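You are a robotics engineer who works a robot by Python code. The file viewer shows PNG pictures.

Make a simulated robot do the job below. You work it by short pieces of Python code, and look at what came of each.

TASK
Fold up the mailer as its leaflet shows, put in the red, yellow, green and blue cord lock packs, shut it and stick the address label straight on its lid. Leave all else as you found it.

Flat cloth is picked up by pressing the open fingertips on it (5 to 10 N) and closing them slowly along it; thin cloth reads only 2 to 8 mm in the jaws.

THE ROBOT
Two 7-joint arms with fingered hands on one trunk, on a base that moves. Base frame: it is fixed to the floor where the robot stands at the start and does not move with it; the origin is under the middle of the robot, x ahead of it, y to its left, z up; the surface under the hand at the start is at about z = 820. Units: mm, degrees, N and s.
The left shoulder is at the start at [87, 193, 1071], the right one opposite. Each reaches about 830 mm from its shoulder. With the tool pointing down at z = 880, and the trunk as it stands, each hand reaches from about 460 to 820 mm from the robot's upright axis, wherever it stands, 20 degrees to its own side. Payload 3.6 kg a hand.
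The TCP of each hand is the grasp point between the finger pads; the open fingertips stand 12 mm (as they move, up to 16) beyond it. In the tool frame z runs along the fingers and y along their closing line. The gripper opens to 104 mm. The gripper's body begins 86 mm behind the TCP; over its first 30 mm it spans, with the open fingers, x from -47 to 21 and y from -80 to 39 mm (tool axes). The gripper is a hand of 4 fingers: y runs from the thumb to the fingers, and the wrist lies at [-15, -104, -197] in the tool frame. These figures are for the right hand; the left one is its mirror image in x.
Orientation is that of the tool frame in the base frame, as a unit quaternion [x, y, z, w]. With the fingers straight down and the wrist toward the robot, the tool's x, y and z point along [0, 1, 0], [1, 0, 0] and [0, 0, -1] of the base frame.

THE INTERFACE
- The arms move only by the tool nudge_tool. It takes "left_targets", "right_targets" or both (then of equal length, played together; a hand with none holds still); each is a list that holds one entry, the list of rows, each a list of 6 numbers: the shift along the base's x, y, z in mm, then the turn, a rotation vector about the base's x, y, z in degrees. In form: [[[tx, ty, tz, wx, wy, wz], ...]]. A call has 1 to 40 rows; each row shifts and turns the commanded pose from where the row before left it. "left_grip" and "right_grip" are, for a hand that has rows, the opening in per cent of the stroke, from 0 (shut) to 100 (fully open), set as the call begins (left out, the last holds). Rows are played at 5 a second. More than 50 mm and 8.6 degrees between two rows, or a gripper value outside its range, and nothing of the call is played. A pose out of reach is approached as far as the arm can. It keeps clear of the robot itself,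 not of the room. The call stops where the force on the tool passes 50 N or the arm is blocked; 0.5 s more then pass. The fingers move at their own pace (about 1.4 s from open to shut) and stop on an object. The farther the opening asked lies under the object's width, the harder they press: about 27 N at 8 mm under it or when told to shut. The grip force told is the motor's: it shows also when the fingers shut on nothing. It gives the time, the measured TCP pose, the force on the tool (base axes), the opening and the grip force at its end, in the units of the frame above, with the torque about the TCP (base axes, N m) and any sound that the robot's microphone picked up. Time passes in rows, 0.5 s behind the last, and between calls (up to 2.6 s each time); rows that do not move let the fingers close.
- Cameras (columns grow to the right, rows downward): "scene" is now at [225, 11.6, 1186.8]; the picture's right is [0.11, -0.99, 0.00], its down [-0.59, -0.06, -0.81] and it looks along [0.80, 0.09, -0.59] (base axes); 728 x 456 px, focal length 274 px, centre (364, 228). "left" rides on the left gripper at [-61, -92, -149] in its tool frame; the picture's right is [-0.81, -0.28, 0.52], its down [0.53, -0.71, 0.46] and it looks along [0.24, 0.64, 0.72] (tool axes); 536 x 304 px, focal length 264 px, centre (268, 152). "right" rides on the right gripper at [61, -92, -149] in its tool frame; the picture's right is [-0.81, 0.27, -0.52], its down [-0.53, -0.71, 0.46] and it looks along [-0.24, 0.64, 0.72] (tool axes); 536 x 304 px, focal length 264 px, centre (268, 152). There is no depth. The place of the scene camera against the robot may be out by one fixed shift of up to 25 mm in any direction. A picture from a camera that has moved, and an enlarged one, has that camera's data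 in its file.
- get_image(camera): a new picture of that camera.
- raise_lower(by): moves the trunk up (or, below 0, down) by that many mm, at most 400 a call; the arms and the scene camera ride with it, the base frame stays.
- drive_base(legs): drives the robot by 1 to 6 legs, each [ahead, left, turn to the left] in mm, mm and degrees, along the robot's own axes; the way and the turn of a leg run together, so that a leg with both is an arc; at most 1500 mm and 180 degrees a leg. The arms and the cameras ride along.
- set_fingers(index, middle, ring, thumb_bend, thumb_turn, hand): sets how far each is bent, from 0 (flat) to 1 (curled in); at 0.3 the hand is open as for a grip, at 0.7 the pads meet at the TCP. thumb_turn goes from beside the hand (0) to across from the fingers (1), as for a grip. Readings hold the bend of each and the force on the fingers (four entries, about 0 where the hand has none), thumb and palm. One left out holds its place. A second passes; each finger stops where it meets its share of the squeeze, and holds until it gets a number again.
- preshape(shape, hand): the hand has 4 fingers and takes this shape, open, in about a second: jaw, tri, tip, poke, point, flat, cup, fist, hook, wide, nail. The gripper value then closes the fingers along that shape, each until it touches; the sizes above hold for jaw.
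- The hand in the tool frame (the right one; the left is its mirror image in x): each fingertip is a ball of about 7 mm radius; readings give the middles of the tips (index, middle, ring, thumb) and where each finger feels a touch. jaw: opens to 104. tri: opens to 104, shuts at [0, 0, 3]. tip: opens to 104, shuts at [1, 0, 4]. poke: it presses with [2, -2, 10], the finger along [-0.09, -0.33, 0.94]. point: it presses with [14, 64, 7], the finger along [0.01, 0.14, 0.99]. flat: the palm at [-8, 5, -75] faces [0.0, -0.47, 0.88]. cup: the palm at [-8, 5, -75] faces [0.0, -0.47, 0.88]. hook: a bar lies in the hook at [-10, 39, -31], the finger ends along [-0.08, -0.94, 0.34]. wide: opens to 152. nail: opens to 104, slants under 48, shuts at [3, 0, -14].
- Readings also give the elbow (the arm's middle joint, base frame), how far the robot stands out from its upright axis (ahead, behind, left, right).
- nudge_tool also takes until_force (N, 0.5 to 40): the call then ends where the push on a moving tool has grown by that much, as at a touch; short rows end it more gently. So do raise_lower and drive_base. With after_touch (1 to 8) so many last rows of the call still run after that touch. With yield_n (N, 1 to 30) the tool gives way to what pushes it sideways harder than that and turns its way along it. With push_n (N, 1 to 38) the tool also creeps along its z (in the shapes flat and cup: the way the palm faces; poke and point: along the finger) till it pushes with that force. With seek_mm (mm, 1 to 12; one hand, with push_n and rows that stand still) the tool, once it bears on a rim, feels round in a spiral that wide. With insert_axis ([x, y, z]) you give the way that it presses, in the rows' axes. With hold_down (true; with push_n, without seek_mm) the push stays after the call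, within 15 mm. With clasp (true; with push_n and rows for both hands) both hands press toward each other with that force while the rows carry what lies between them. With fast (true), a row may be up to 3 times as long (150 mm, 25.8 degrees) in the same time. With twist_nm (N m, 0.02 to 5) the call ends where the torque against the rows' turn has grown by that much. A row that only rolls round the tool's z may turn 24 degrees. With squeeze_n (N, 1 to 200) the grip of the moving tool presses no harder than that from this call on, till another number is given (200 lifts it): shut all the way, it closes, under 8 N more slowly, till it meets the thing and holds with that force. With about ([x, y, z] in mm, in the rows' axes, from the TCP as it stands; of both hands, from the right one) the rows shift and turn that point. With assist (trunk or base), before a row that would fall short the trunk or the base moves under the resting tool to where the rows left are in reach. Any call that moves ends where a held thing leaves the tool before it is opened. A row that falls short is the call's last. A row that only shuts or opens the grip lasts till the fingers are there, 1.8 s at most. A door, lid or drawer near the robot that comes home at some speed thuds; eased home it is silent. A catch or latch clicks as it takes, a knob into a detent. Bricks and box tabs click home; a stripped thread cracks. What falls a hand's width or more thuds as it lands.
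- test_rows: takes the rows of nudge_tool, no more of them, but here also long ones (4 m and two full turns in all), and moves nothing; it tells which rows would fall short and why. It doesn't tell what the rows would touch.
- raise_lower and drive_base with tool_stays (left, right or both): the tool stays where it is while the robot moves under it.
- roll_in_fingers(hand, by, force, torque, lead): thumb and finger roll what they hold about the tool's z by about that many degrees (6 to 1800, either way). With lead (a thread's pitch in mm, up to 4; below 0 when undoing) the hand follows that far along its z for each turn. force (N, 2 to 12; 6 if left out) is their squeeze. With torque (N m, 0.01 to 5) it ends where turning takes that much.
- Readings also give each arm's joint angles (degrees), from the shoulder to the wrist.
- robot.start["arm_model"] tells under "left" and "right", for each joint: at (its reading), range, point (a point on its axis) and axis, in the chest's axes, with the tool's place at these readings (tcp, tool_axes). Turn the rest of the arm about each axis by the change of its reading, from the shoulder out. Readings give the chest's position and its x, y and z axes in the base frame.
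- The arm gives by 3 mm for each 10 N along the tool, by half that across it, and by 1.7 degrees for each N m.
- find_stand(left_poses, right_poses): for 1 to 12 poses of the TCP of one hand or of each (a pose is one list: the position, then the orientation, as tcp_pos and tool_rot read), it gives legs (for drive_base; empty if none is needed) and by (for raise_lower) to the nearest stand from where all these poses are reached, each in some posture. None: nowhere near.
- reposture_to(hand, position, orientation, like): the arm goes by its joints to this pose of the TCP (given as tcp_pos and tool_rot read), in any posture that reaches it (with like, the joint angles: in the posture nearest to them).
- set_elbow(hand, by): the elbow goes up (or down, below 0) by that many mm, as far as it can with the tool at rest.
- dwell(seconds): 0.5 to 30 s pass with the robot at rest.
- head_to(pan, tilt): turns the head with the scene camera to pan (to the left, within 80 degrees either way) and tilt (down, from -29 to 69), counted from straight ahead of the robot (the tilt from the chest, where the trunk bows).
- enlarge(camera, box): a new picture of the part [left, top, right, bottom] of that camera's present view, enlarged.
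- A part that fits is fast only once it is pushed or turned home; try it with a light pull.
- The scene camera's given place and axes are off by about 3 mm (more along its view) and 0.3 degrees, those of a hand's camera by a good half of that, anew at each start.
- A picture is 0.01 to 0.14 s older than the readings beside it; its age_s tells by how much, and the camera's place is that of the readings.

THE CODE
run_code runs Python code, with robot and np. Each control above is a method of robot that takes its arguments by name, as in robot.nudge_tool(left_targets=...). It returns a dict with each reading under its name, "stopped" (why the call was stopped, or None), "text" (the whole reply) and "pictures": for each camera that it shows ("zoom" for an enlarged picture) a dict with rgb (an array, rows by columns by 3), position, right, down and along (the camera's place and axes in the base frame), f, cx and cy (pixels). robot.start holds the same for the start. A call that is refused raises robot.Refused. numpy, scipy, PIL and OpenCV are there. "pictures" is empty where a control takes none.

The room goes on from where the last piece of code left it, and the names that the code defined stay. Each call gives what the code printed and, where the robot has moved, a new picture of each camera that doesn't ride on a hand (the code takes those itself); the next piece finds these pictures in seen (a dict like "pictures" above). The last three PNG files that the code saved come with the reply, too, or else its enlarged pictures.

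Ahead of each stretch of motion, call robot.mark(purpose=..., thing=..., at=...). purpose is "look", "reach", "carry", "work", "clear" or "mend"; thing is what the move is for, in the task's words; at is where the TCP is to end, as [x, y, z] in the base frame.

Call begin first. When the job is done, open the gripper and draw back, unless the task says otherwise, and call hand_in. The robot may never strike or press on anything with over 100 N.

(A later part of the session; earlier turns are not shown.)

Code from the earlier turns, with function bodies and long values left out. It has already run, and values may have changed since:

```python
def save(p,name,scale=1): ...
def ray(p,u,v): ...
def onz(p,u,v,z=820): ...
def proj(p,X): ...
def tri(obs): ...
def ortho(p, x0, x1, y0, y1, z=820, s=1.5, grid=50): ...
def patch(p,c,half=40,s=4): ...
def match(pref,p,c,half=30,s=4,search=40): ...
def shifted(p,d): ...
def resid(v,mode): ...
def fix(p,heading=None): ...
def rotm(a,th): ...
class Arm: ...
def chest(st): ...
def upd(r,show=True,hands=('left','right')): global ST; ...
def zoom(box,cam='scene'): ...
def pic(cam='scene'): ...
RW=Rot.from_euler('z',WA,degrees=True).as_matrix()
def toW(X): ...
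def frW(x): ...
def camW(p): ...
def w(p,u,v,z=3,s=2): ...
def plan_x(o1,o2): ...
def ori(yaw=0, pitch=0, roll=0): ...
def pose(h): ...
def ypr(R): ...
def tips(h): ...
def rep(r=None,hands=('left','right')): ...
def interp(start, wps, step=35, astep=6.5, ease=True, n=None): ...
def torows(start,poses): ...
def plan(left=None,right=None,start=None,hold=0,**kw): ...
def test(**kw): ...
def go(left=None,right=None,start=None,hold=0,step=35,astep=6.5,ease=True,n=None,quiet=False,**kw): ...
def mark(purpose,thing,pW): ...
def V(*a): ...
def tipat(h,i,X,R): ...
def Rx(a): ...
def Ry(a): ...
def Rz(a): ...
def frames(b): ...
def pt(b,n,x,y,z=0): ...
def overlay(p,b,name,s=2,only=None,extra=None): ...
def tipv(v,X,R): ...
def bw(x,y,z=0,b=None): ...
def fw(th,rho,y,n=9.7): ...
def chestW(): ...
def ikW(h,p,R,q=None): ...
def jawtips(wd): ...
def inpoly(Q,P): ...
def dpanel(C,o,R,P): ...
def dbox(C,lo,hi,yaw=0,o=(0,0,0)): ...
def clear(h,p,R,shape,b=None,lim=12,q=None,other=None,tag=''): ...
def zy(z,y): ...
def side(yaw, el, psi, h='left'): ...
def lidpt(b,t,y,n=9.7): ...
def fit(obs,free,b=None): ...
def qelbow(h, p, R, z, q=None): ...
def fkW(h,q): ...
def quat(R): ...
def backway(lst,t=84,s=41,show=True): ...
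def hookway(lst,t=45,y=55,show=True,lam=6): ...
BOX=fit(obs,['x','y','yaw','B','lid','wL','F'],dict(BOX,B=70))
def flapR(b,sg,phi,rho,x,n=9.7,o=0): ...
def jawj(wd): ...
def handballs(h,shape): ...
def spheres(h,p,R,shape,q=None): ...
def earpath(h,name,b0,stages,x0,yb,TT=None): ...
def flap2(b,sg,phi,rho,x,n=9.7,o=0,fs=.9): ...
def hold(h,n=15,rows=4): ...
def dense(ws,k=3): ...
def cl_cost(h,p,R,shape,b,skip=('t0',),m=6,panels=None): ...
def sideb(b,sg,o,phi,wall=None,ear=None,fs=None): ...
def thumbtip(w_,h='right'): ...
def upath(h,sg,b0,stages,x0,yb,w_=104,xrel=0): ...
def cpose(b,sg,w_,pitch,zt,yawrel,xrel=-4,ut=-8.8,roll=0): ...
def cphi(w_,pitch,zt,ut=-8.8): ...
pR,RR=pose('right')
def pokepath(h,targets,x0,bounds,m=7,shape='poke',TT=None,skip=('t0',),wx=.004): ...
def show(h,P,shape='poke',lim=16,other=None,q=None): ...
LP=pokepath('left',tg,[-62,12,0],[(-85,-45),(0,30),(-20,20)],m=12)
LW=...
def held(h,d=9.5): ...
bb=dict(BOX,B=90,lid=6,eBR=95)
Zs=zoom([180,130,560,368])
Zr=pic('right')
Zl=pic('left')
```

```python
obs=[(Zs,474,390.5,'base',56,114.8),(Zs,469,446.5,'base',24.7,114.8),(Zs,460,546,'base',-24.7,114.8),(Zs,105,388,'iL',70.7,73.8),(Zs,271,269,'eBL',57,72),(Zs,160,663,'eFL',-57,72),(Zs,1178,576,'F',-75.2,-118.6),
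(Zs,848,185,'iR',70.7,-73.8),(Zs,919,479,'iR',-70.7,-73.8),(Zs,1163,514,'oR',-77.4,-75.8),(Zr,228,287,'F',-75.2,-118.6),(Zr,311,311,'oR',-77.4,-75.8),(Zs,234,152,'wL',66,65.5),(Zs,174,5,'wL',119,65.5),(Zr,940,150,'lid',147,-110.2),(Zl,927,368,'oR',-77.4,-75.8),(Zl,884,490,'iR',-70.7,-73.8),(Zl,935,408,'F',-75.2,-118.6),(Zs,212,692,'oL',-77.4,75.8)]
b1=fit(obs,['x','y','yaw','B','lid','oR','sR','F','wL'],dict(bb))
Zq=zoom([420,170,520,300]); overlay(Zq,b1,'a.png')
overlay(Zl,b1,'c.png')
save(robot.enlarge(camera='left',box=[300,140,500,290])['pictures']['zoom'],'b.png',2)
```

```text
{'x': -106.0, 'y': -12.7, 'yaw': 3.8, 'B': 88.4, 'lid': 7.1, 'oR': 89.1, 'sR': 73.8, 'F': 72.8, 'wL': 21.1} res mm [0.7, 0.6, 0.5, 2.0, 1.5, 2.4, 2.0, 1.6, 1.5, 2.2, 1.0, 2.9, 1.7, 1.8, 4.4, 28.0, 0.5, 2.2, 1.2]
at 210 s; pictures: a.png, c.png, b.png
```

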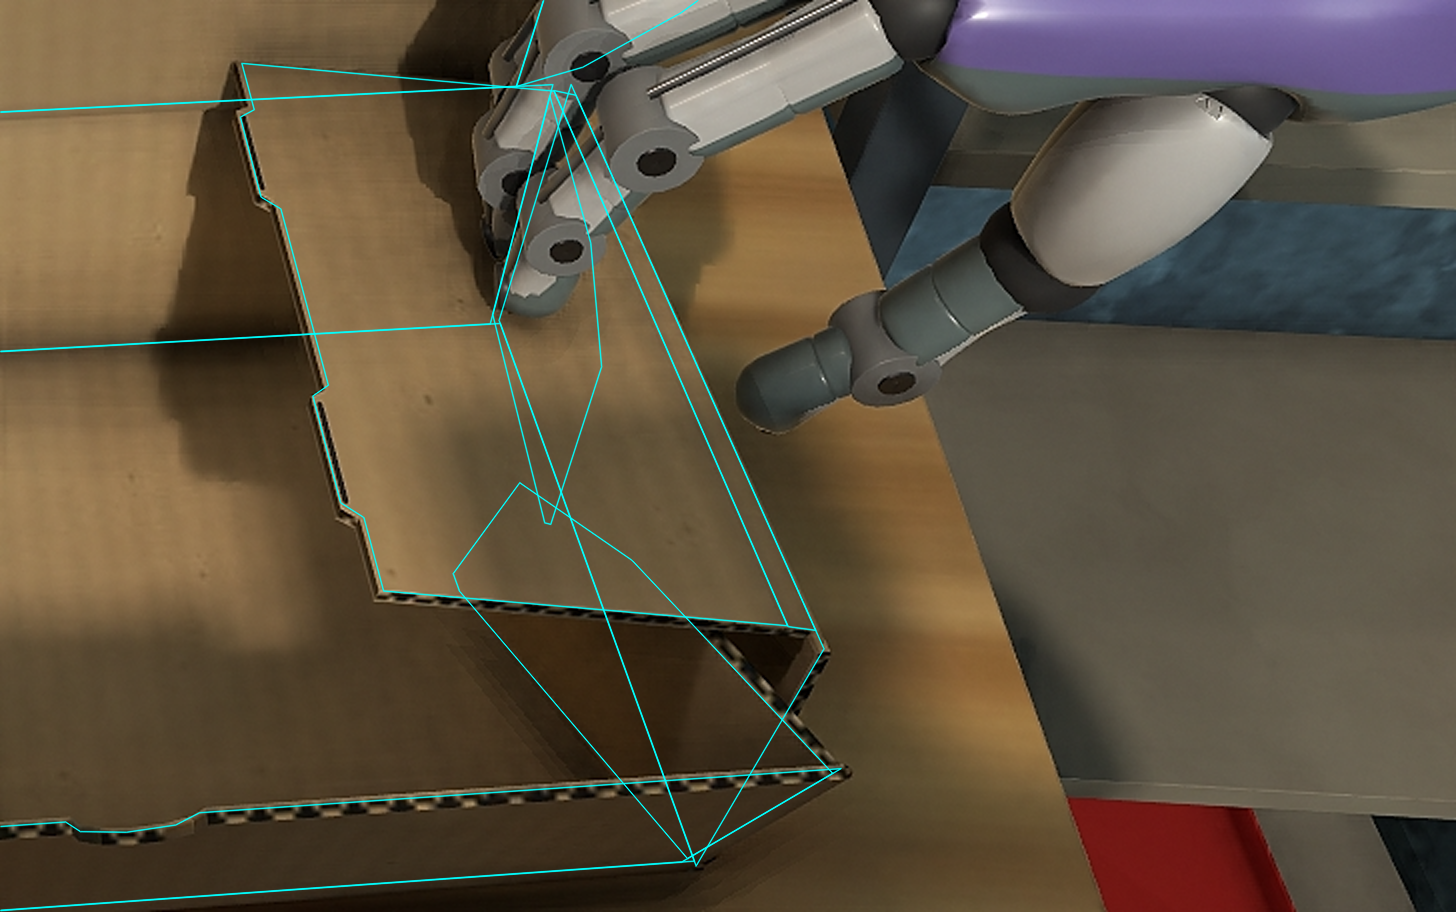

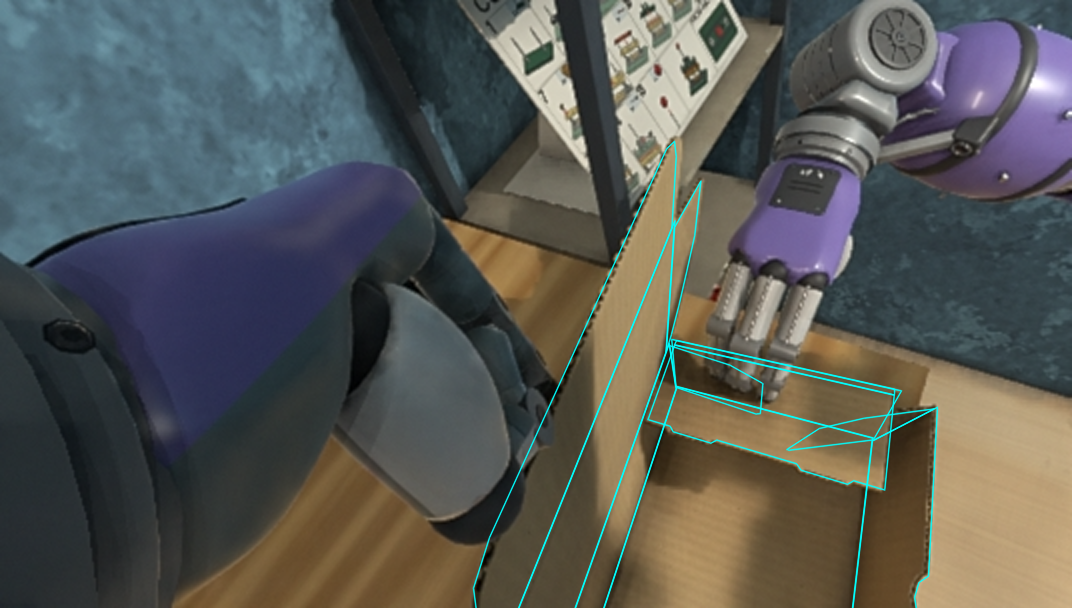

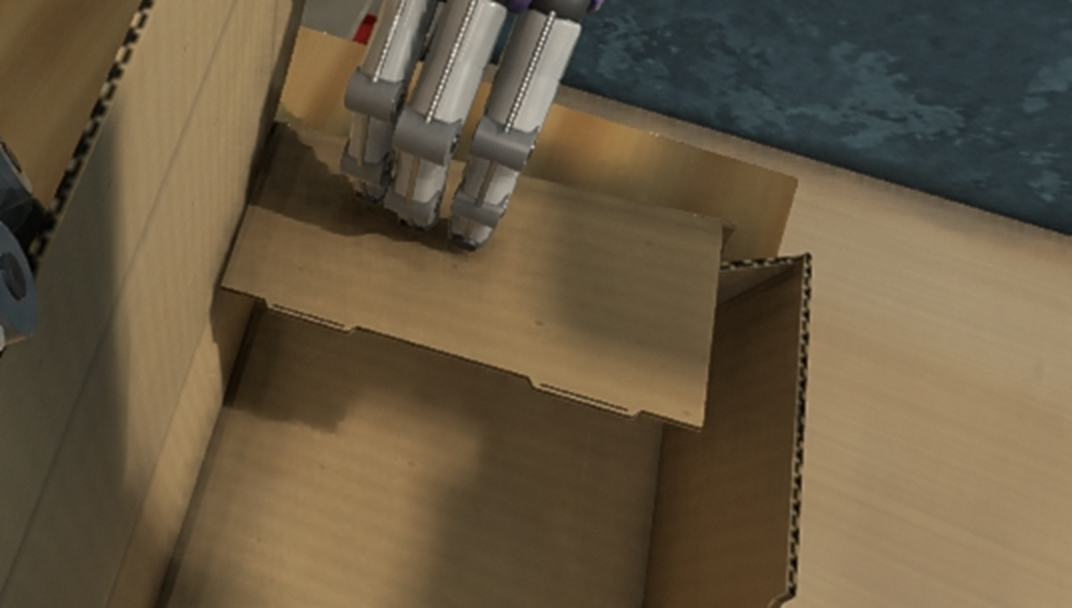

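```python
BOX.update(b1); BOX.update(eBR=91,eFR=122,B=85,lid=3)
def fpinch(b,F_,y,t=47,yawrel=0,pitch=None):
    bb=dict(b,F=F_); R=ori(b['yaw']+yawrel,(F_-90)*.6 if pitch is None else pitch,0); return tipv(V(0,0,3),pt(bb,'F',-t,y,0),R),bb
othR=spheres('right',*pose('right'),50)
for yr in (0,-12):
  for y in (25,45):
    q=None
    for F_ in (73,90):
        a,bb=fpinch(BOX,F_,y,yawrel=yr); q=clear('left',*a,40 if F_<80 else 4,bb,lim=14,other=othR,q=q,tag=str((yr,y,F_)))
a,_=fpinch(BOX,73,30,yawrel=-8); a2,_=fpinch(BOX,90,30,yawrel=-8)
LW=[(V(-18,32,283),ori(-45,0,-17)),(V(4,34,292),ori(-45,0,-17)),(V(-2,36,314),ori(-44,0,-15)),(V(-70,36,305),ori(-34,0,-8)),(V(-165,25,185),ori(-10,-6,0))]
test(left=LW+[(a[0]+V(-8,0,60),a[1]),a,a2])
```

```text
(0, 25, 73) l p [-197, 6, 49] q [143, 19, -104, 133, 74, -85, 120]  th/F:11 t3/F:12
(0, 25, 90) l p [-184, 7, 51] q [144, 16, -108, 137, 64, -89, 127]  t3/F:-1 t1/F:2 t2/F:2 t0/F:2 th/F:8 f1/F:11 f0/F:11 f2/F:13
(0, 45, 73) l p [-198, 26, 49] q [142, 24, -105, 136, 72, -85, 119]  th/F:11 t3/F:12
(0, 45, 90) l p [-185, 27, 51] q [144, 20, -108, 140, 63, -90, 126]  t3/F:-1 t1/F:2 t2/F:2 t0/F:2 th/F:8 f1/F:11 f0/F:11 f2/F:13
(-12, 25, 73) l p [-197, 6, 49] q [142, 23, -104, 135, 70, -81, 107]  th/F:10 t3/F:12
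(-12, 25, 90) l p [-184, 7, 51] q [143, 21, -107, 139, 59, -84, 115]  t3/F:-1 t0/F:1 t1/F:4 th/F:8 t2/F:8 f0/F:9 f1/F:13
(-12, 45, 73) l p [-198, 26, 49] q [141, 27, -104, 137, 69, -81, 106]  th/F:10 t3/F:12
(-12, 45, 90) l p [-185, 27, 51] q [142, 26, -107, 142, 57, -85, 113]  t3/F:-1 t0/F:1 t1/F:4 th/F:8 t2/F:8 f0/F:9 f1/F:13
every row is in reach
left fingertips at the last pose, as now bent (base frame): [[244.0, -552.0, 868.0], [242.0, -540.0, 918.0], [243.0, -524.0, 926.0], [240.0, -555.0, 912.0]]
at 210 s; pictures: scene
```

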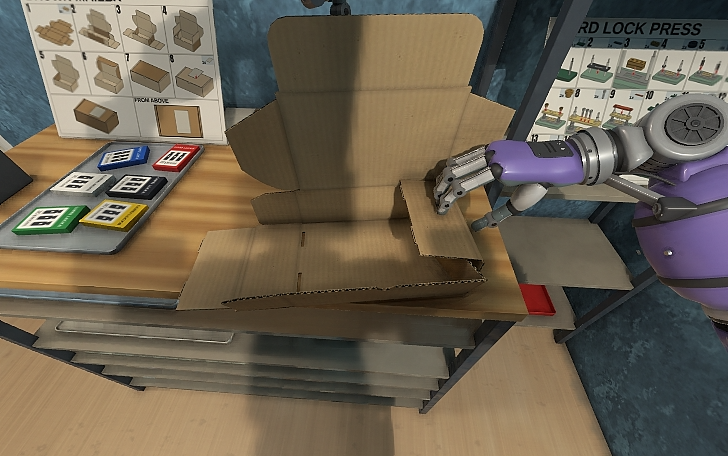

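```python
a,_=fpinch(BOX,73,25,yawrel=-3,pitch=-13)
pre=(a[0]-a[1][:,2]*62,a[1])
LW=[(V(-18,32,283),ori(-45,0,-17)),(V(4,34,292),ori(-45,0,-17)),(V(-2,36,314),ori(-44,0,-15)),(V(-75,34,300),ori(-32,-3,-8)),(V(-185,14,160),ori(-5,-11,0))]
mark('reach','mailer front wall',a[0])
r=go(left=LW,step=30,astep=7,quiet=True)
r=upd(robot.preshape(shape='jaw',hand='left'))
r=go(left=[pre],left_grip=45,step=22); rep(None,['right'])
Zr=pic('right'); overlay(Zr,BOX,'b.png',extra=tips('left'))
Zl=pic('left'); overlay(Zl,BOX,'c.png',extra=tips('left'))
```

```text
t 215.5 stopped: None {'right_touch': [None, [-6.7, 31.4, 11.8], None, None], "left joints allow a turn about the tool's z of": [250.0, -120.0]}
  left p [-182.     5.9  111. ] ypr [  1.  -13.1  -0. ] F [-0.4  0.5 -0.1] w 48.7 ff [0.0, 0.1, 0.0, 0.0, 0.0, 0.0] q [146, 24, -95, 128, 85, -87, 106]
     tips [[-152.1, 0.6, 100.3], [-152.0, 17.1, 100.4], [-151.2, 33.5, 103.3], [-215.2, 5.1, 115.6]]
  right p [ -97.6 -128.    79.5] ypr [85.5 30.9  0.2] F [0.5 0.1 4. ] w 50.5 ff [0.1, 3.9, 0.0, 0.0, 0.0, 0.0] q [64, 42, -11, 103, 110, -82, -53]
     tips [[-100.8, -98.8, 93.0], [-84.1, -99.0, 92.3], [-67.8, -102.5, 96.9], [-99.4, -155.6, 59.0]]
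at 215 s; pictures: scene, b.png, c.png
```

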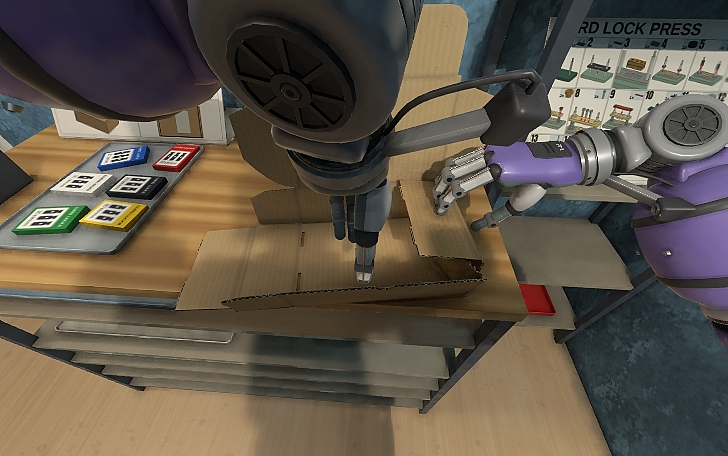

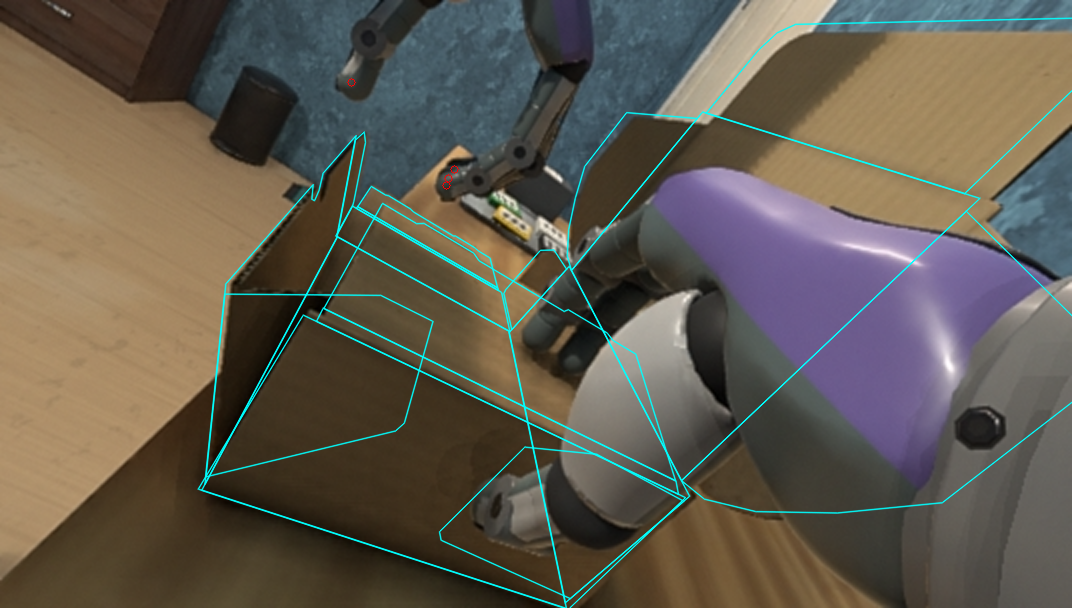

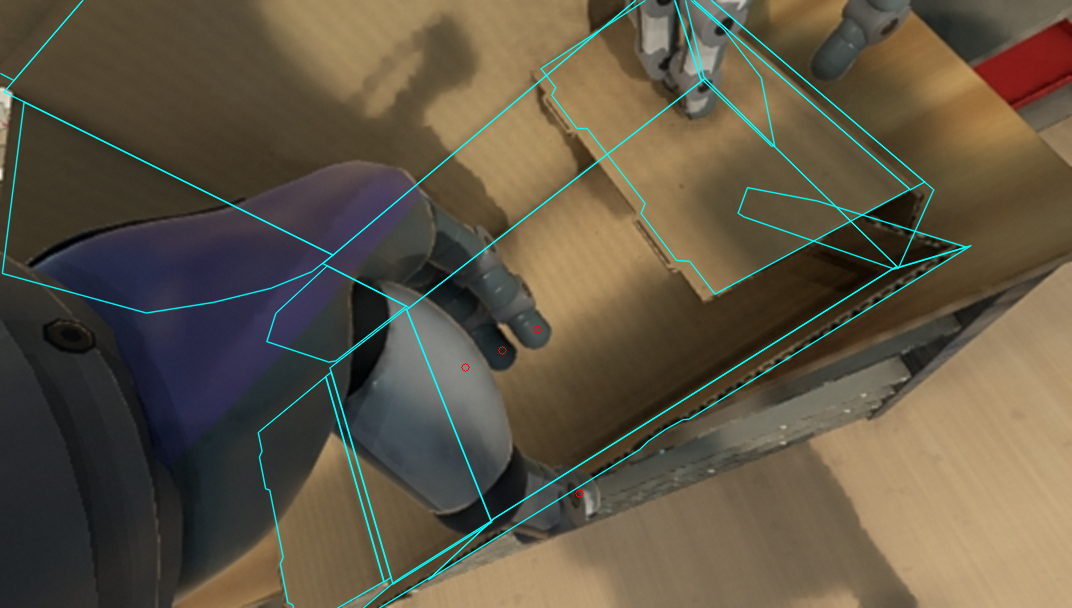

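```python
BOX.update(B=83,lid=2,oR=92)
r=go(left=[a],step=20,quiet=True)
r=upd(robot.nudge_tool(left_targets=[[[0.]*6]],left_grip=0,squeeze_n=22)); rep(r,['left'])
arc=[fpinch(BOX,F_,25,yawrel=-3,pitch=p_)[0] for F_,p_ in((79,-10),(85,-7),(91,-4))]
mark('work','mailer front wall',arc[-1][0])
r=go(left=arc,start={'left':a},n=8,ease=False,hold=2,push_n=12,hold_down=True); rep(None,['right'])
bb=dict(BOX,F=90,eFR=92)
Zr=pic('right'); overlay(Zr,bb,'b.png',extra=tips('left'))
Zl=pic('left'); overlay(Zl,bb,'c.png',extra=tips('left'))
Zs=zoom([180,130,560,368]); overlay(Zs,bb,'a.png',extra=tips('right'))
```

```text
t 219.3 stopped: None {'left_mean force': [0.84, -0.11, 0.64], 'left_touch': [[-14.8, 1.8, 4.8], [10.5, -1.2, 2.6], [26.8, -4.6, 1.3], [-3.4, -4.9, -0.1]], 'right_mean force': [0.15, -0.56, 3.88], 'right_touch': [None, [-6.7, 30.0, 11.5], None, None], "left joints allow a turn about the tool's z of": [260.0, -120.0]}
  left p [-198.     5.3   49.4] ypr [  1.2 -12.7   0.1] F [2.4 0.8 3.1] w 2.7 ff [19.8, 2.3, 1.7, 0.0, 21.2, 0.1] q [139, 21, -102, 132, 74, -85, 114]
     tips [[-192.2, -7.7, 44.2], [-194.5, 16.7, 47.4], [-197.5, 32.1, 50.1], [-206.1, -0.6, 49.8]]
t 221.6 stopped: None {'left_mean force': [-4.73, -0.74, 11.4], 'left_still pressing with': 12, 'left_touch': [[-7.4, 0.0, 4.1], [9.7, -1.7, 1.9], [27.2, -2.9, -0.9], [0.4, -4.6, 2.0]], 'right_mean force': [0.11, -0.21, 1.54], 'right_touch': [None, [-6.8, 31.0, 12.6], None, None], "left joints allow a turn about the tool's z of": [270.0, -100.0]}
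  left p [-187.8    4.5   48.6] ypr [ 0.3 -3.9 -0.1] F [-5.3 -0.5 12.8] w 2.3 ff [12.0, 1.7, 3.5, 0.0, 22.7, 0.1] q [140, 19, -104, 136, 65, -89, 120]
     tips [[-183.5, -2.0, 45.9], [-184.0, 16.0, 46.1], [-187.0, 31.3, 49.4], [-196.0, 3.3, 47.4]]
  right p [ -99.6 -129.9   78.4] ypr [85.6 30.8  0.1] F [ 1.6 -1.   1.7] w 50.3 ff [0.1, 2.0, 0.1, 0.0, 0.0, 0.0] q [63, 42, -11, 103, 110, -82, -53]
     tips [[-102.9, -100.6, 91.8], [-86.9, -100.9, 91.7], [-69.9, -104.2, 95.8], [-101.4, -157.5, 58.0]]
at 222 s; pictures: scene, b.png, c.png, a.png
```

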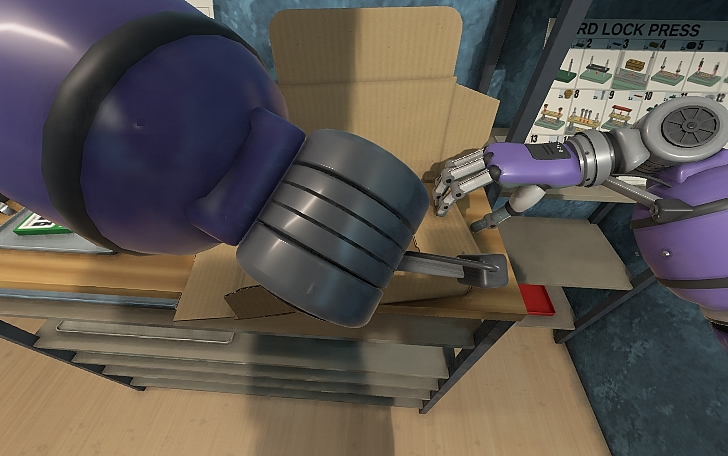

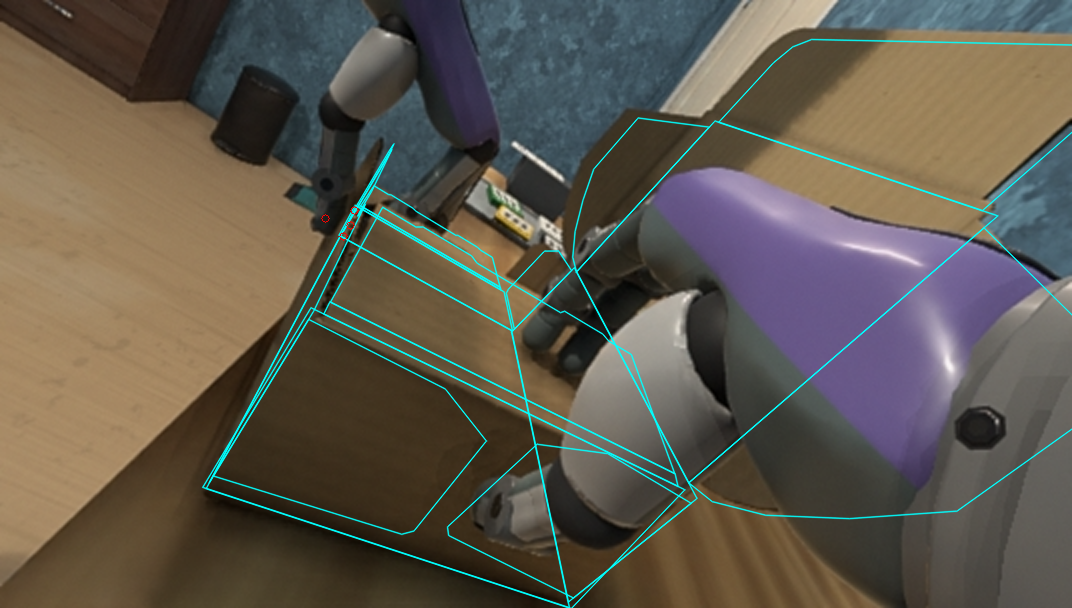

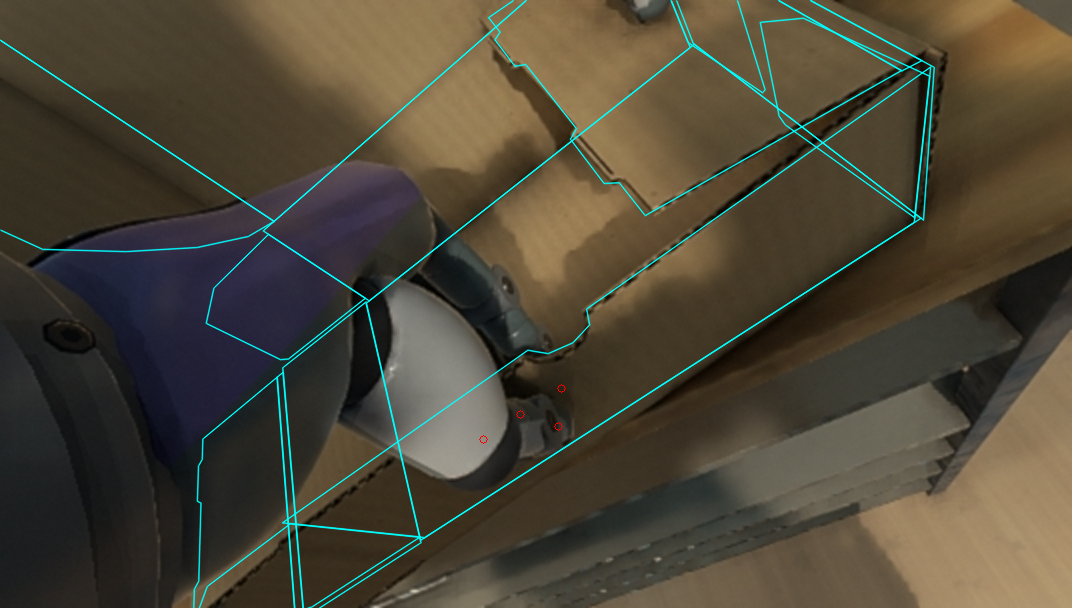

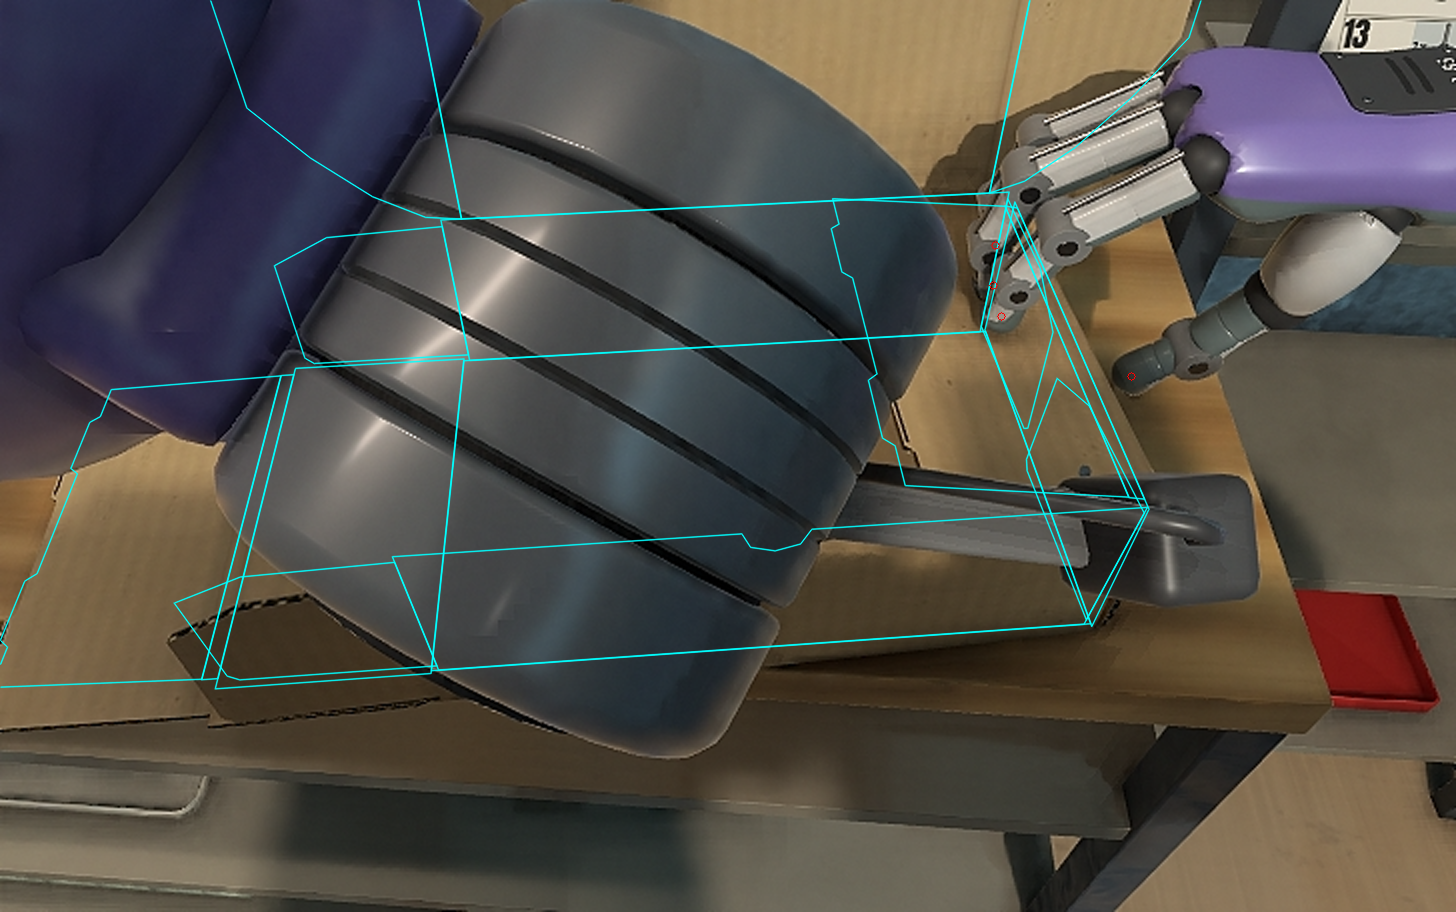

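```python
obs=[(Zl,918,218,'base',-76.3,-120),(Zl,652,210,'iR',-70.7,-73.8),(Zl,483,20,'iR',70.7,-73.8),(Zl,945,55,'oR',-77.4,-75.8),(Zl,587,310,'F',-75.2,-14),(Zs,168,637,'eFL',-57,72),(Zs,208,726,'oL',-77.4,75.8),(Zr,313,318,'oR',-77.4,-75.8),(Zr,203,500,'base',-76.3,-120),(Zr,626,110,'wL',119,65.5),(Zs,1100,628,'base',-76.3,-120)]
b1=fit(obs,['x','y','yaw','oR','sR','F','B'],dict(bb))
Zq=robot.enlarge(camera='left',box=[230,0,490,148])['pictures']['zoom']; overlay(Zq,b1,'c.png',only=['base','F','oR','iR','sR'])
Zq2=robot.enlarge(camera='right',box=[90,60,390,230])['pictures']['zoom']; save(Zq2,'b.png',2)
overlay(Zs,b1,'a.png')
```

```text
{'x': -111.1, 'y': -10.6, 'yaw': 6.4, 'oR': 90.1, 'sR': 74.0, 'F': 91.6, 'B': 82.3} res mm [0.4, 1.9, 0.2, 0.7, 4.1, 0.1, 0.6, 1.5, 5.2, 0.9, 4.8]
at 222 s; pictures: c.png, b.png, a.png
```

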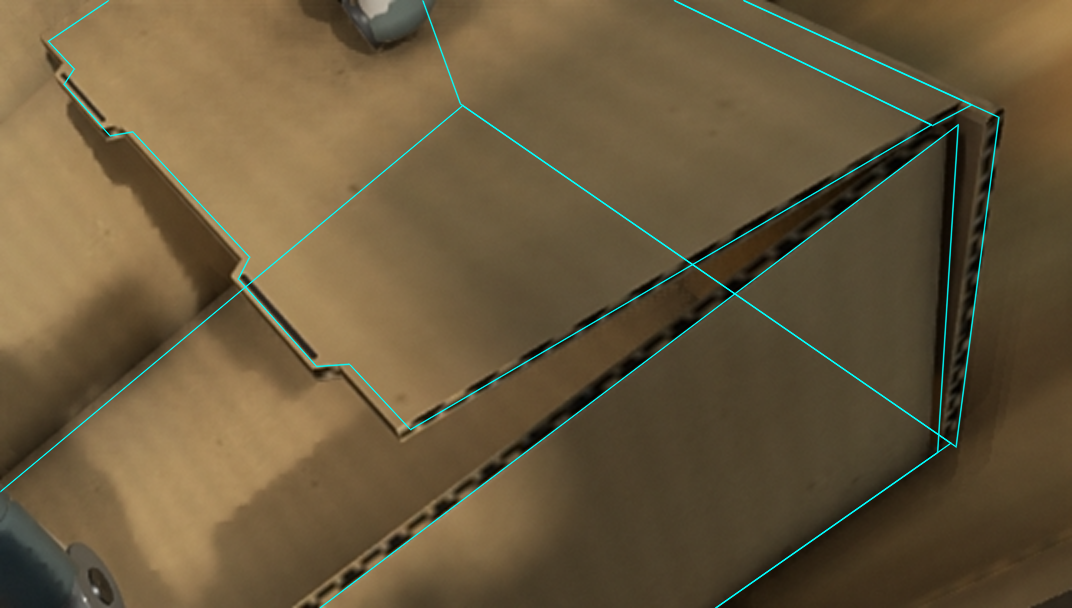

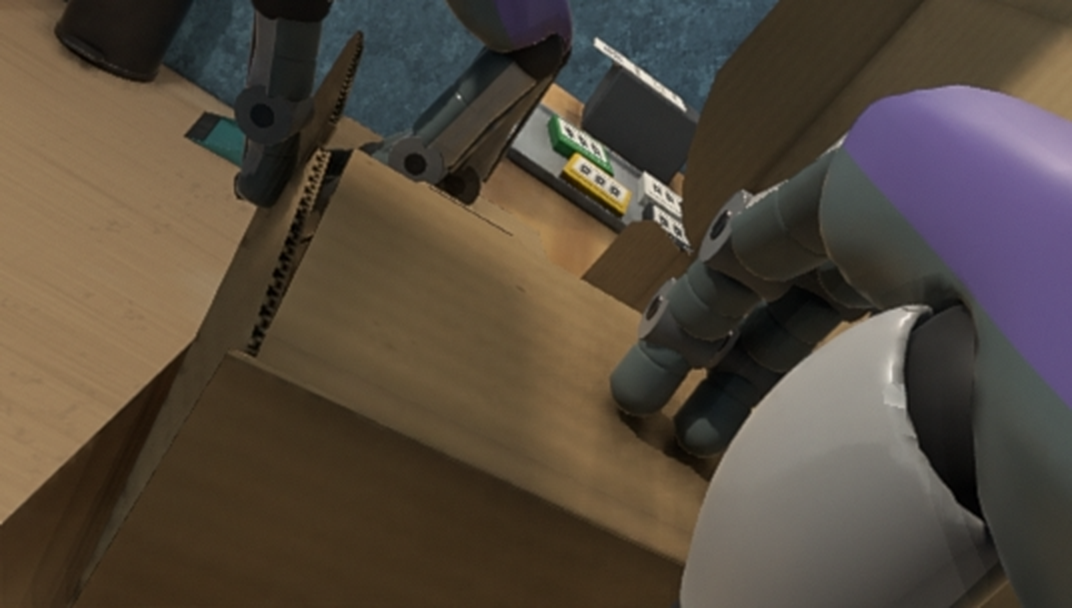

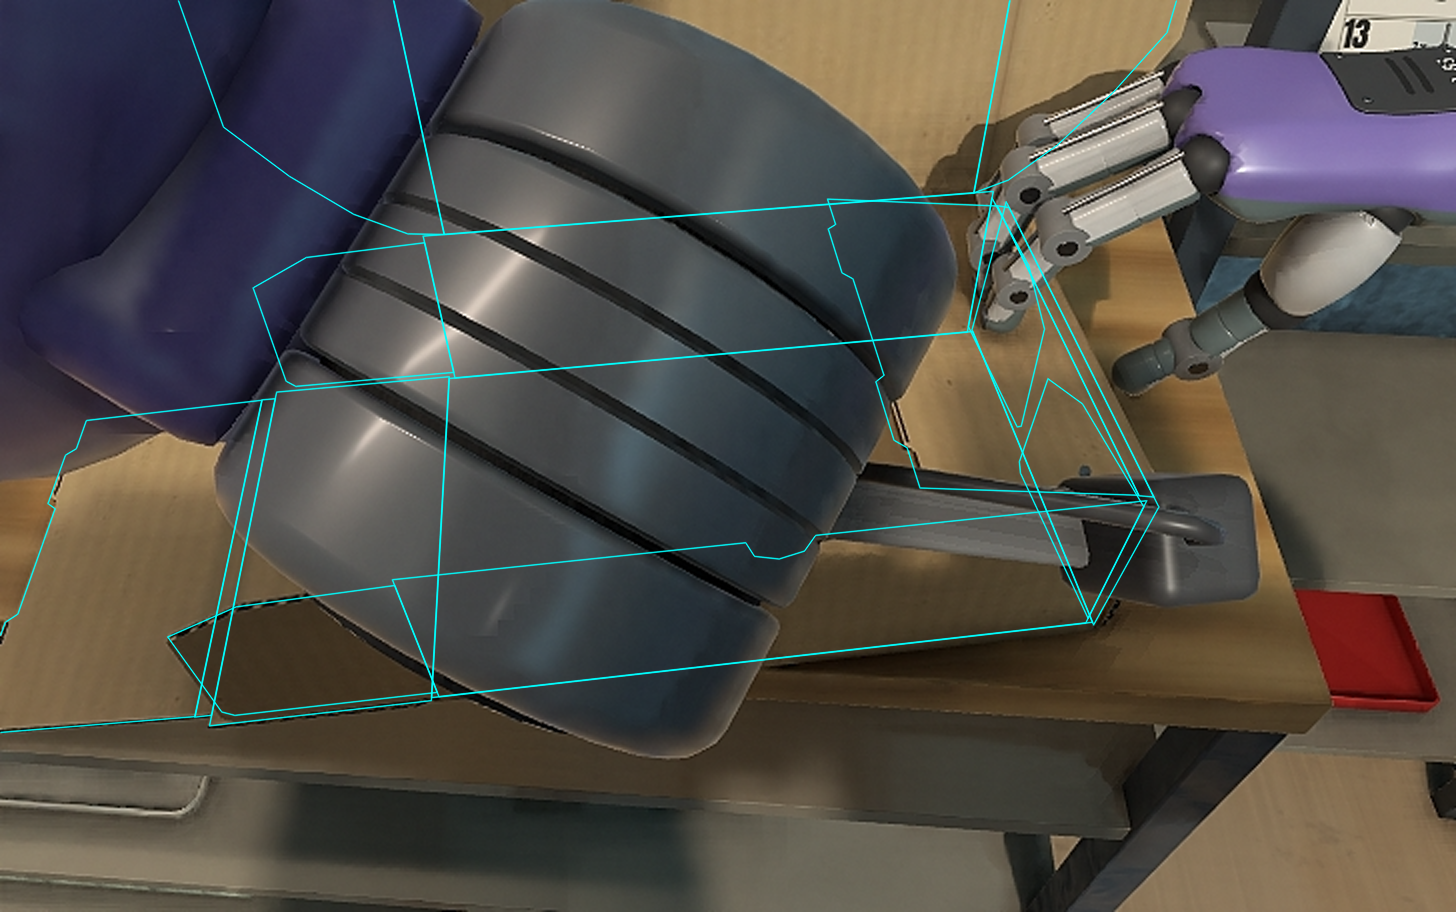

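```python
BOX.update(b1); BOX.update(eFR=90,eBR=91)
def rowsW(*ds):
    return [list(np.array(d[:3],float)@RW.T)+([0.,0.,0.] if len(d)==3 else list(np.array(d[3:],float)@RW.T)) for d in ds]
r=upd(robot.nudge_tool(left_targets=[rowsW((-1.2,0,0),(-1.2,0,0),(0,0,0))],push_n=13,hold_down=True)); rep(r,['left'])
C=[cpose(BOX,-1,50,p_,z_,y_,ut=-7.5) for p_,z_,y_ in((29,60,83),(20,59,85),(9,55,87))]
mark('work','mailer right inner flap',C[-1][0])
r=go(right=C,step=7,astep=3.5,ease=False); print(r.get('right_touch')); rep(None,['left'])
bb=sideb(BOX,-1,90,114,ear=90); bb['F']=90
Zr=pic('right'); overlay(Zr,bb,'b.png',extra=tips('right'),only=['base','F','oR','iR','sR'])
Zl=pic('left'); overlay(Zl,bb,'c.png',extra=tips('right'),only=['base','F','oR','iR','sR','B'])
```

```text
t 222.4 stopped: None {'left_still pressing with': 13, 'left_touch': [[-8.1, 1.1, 3.6], [9.6, -1.1, 1.7], [27.4, -2.8, -0.7], [0.2, -3.1, 1.0]], 'right_touch': [None, [-6.6, 30.8, 11.2], None, None], "left joints allow a turn about the tool's z of": [270.0, -100.0]}
  left p [-188.4    4.9   48.6] ypr [ 0.6 -3.9 -0.1] F [ 0.5 -0.9 12.3] w 2.3 ff [13.4, 2.1, 4.4, 0.0, 21.1, 0.1] q [140, 19, -104, 136, 65, -89, 120]
     tips [[-184.3, -2.6, 43.5], [-184.7, 16.4, 46.1], [-186.1, 31.7, 49.3], [-196.6, 3.7, 47.4]]
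t 224.7 stopped: None {'left_still pressing with': 13, 'left_touch': [[-2.1, 1.0, 2.9], [9.5, 0.7, 2.7], [25.4, -2.4, -0.5], [1.3, -3.4, 0.9]], 'right_touch': [None, [-15.0, 34.0, 13.0], None, [0.3, -27.4, 3.7]], "right joints allow a turn about the tool's z of": [190.0, -140.0]}
  right p [-102.5 -106.9   64. ] ypr [93.3  9.  -0. ] F [-0.5  0.3  3.1] w 50.3 ff [0.0, 2.5, 0.0, 0.0, 0.8, 0.1] q [79, 40, -27, 104, 97, -93, -45]
     tips [[-110.7, -74.6, 65.2], [-93.2, -72.2, 64.1], [-76.8, -73.0, 69.8], [-100.6, -139.5, 54.7]]
[None, [-15.0, 34.0, 13.0], None, [0.3, -27.4, 3.7]]
  left p [-188.8    3.5   48.3] ypr [ 0.5 -3.8 -0.2] F [-2.7 -3.2 11.2] w 2.5 ff [13.5, 3.1, 3.3, 0.0, 21.1, 0.0] q [140, 19, -104, 136, 64, -89, 120]
     tips [[-184.0, 1.5, 44.5], [-184.2, 14.6, 45.5], [-186.0, 30.3, 48.9], [-196.1, 3.6, 47.8]]
at 225 s; pictures: scene, b.png, c.png
```

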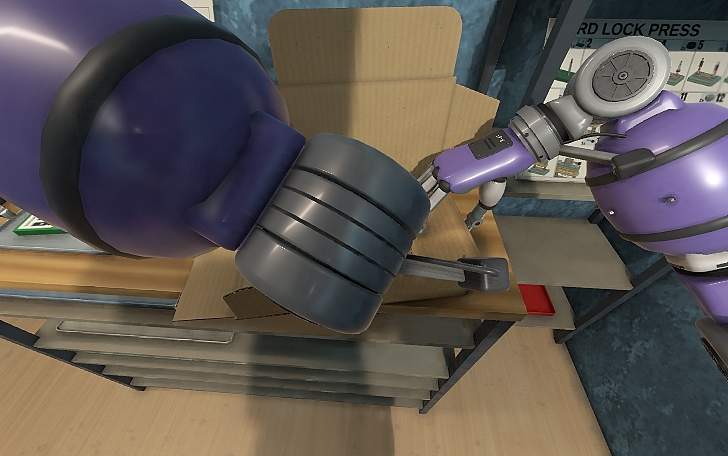

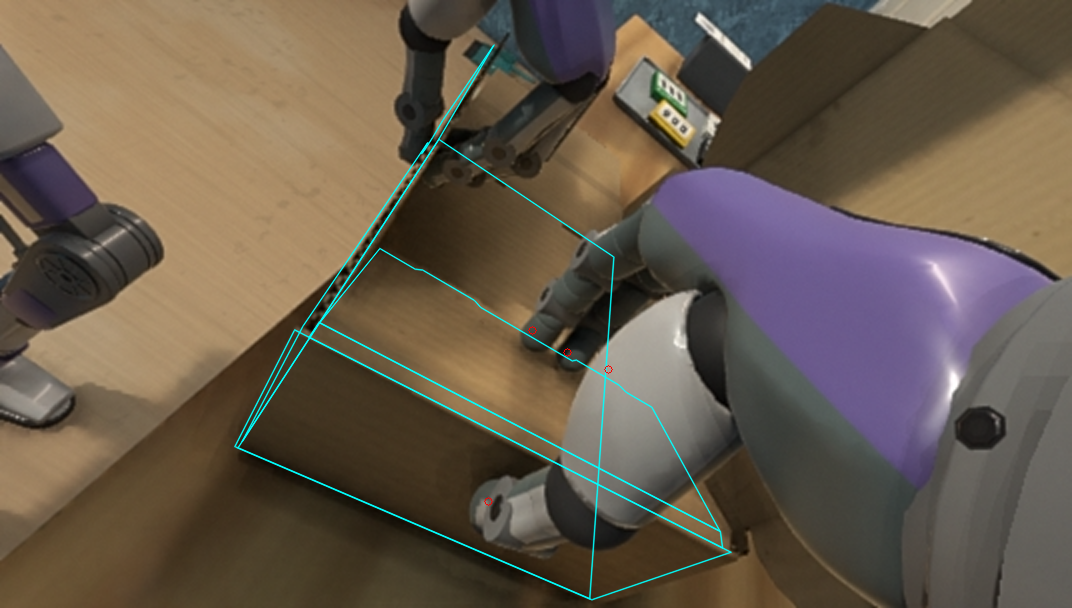

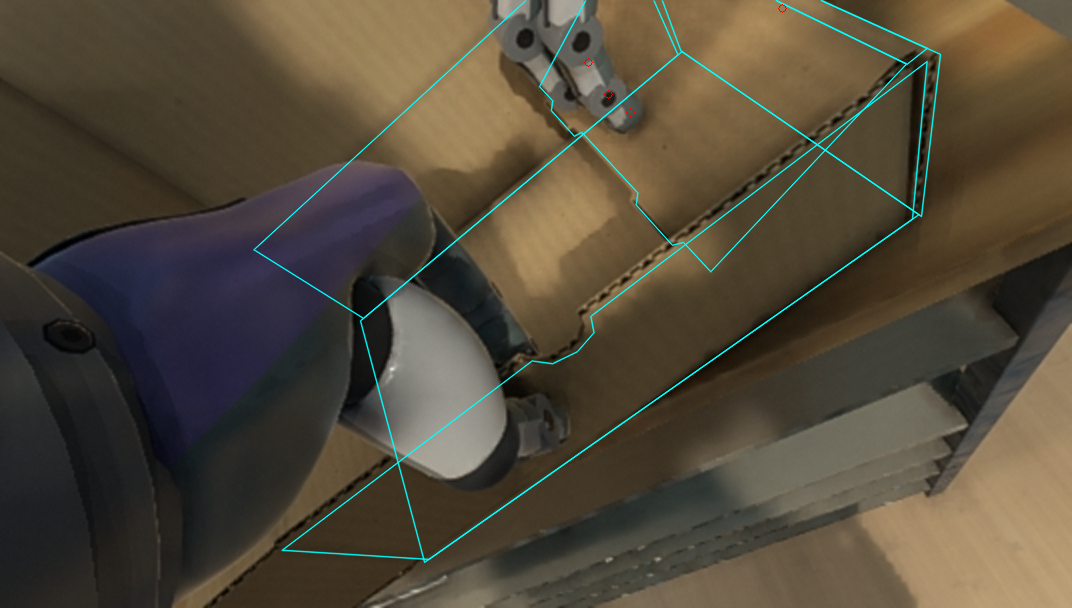

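```python
r=go(right=[cpose(BOX,-1,34,8,41,88,ut=-7.8)],n=3,ease=False,right_grip=34/1.04,squeeze_n=25); print(r.get('right_touch'))
r=go(right=[cpose(BOX,-1,19,7,29,89,ut=-7.8)],n=3,ease=False,right_grip=19/1.04); print(r.get('right_touch')); rep(None,['left'])
bb=sideb(BOX,-1,90,165,ear=90); bb['F']=91
Zr=pic('right'); overlay(Zr,bb,'b.png',extra=tips('right'),only=['base','F','oR','iR','sR'])
Zl=pic('left'); overlay(Zl,bb,'c.png',extra=tips('right'),only=['base','F','oR','iR','sR','B'])
```

```text
t 225.9 stopped: None {'left_still pressing with': 13, 'left_touch': [[-2.2, 0.6, 3.3], [9.5, 1.0, 2.3], [25.6, -2.0, -1.3], [1.2, -3.3, 0.7]], 'right_touch': [[5.6, 20.7, 6.1], None, [-27.9, 21.1, 2.3], [0.3, -18.6, 2.6]], "right joints allow a turn about the tool's z of": [190.0, -140.0]}
  right p [-100.9 -114.    45.5] ypr [94.7  7.8 -0.1] F [0.5 1.3 1.9] w 40.8 ff [1.7, 0.1, 0.6, 0.1, 1.1, 0.0] q [77, 40, -28, 103, 96, -93, -49]
     tips [[-109.0, -88.5, 45.5], [-92.0, -86.3, 46.2], [-75.6, -86.4, 50.0], [-98.2, -138.9, 40.0]]
[[5.6, 20.7, 6.1], None, [-27.9, 21.1, 2.3], [0.3, -18.6, 2.6]]
t 227.1 stopped: None {'left_still pressing with': 13, 'left_touch': [[-3.8, 1.3, 3.4], [9.9, -0.7, 3.2], [26.9, -1.8, -1.0], [1.1, -3.3, 0.5]], 'right_touch': [[5.0, 9.0, 3.2], None, None, [0.1, -8.1, 2.3]], "right joints allow a turn about the tool's z of": [190.0, -140.0]}
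  right p [-103.  -126.    32.6] ypr [95.1  7.1  0.2] F [ 2.8 -0.2  3.2] w 24.6 ff [3.3, 0.0, 0.0, 0.0, 4.7, 0.0] q [76, 41, -28, 102, 96, -93, -51]
     tips [[-110.2, -112.0, 31.0], [-93.1, -107.2, 31.3], [-78.0, -101.8, 35.3], [-101.9, -140.1, 29.9]]
[[5.0, 9.0, 3.2], None, None, [0.1, -8.1, 2.3]]
  left p [-188.9    4.    48. ] ypr [ 0.4 -3.7 -0.3] F [-3.4 -1.  12.5] w 3.3 ff [12.8, 2.4, 2.7, 0.1, 21.2, 0.0] q [140, 19, -104, 136, 65, -89, 120]
     tips [[-183.5, 1.2, 45.2], [-184.3, 15.1, 45.2], [-185.7, 31.0, 48.7], [-196.2, 4.2, 47.5]]
at 227 s; pictures: scene, b.png, c.png
```

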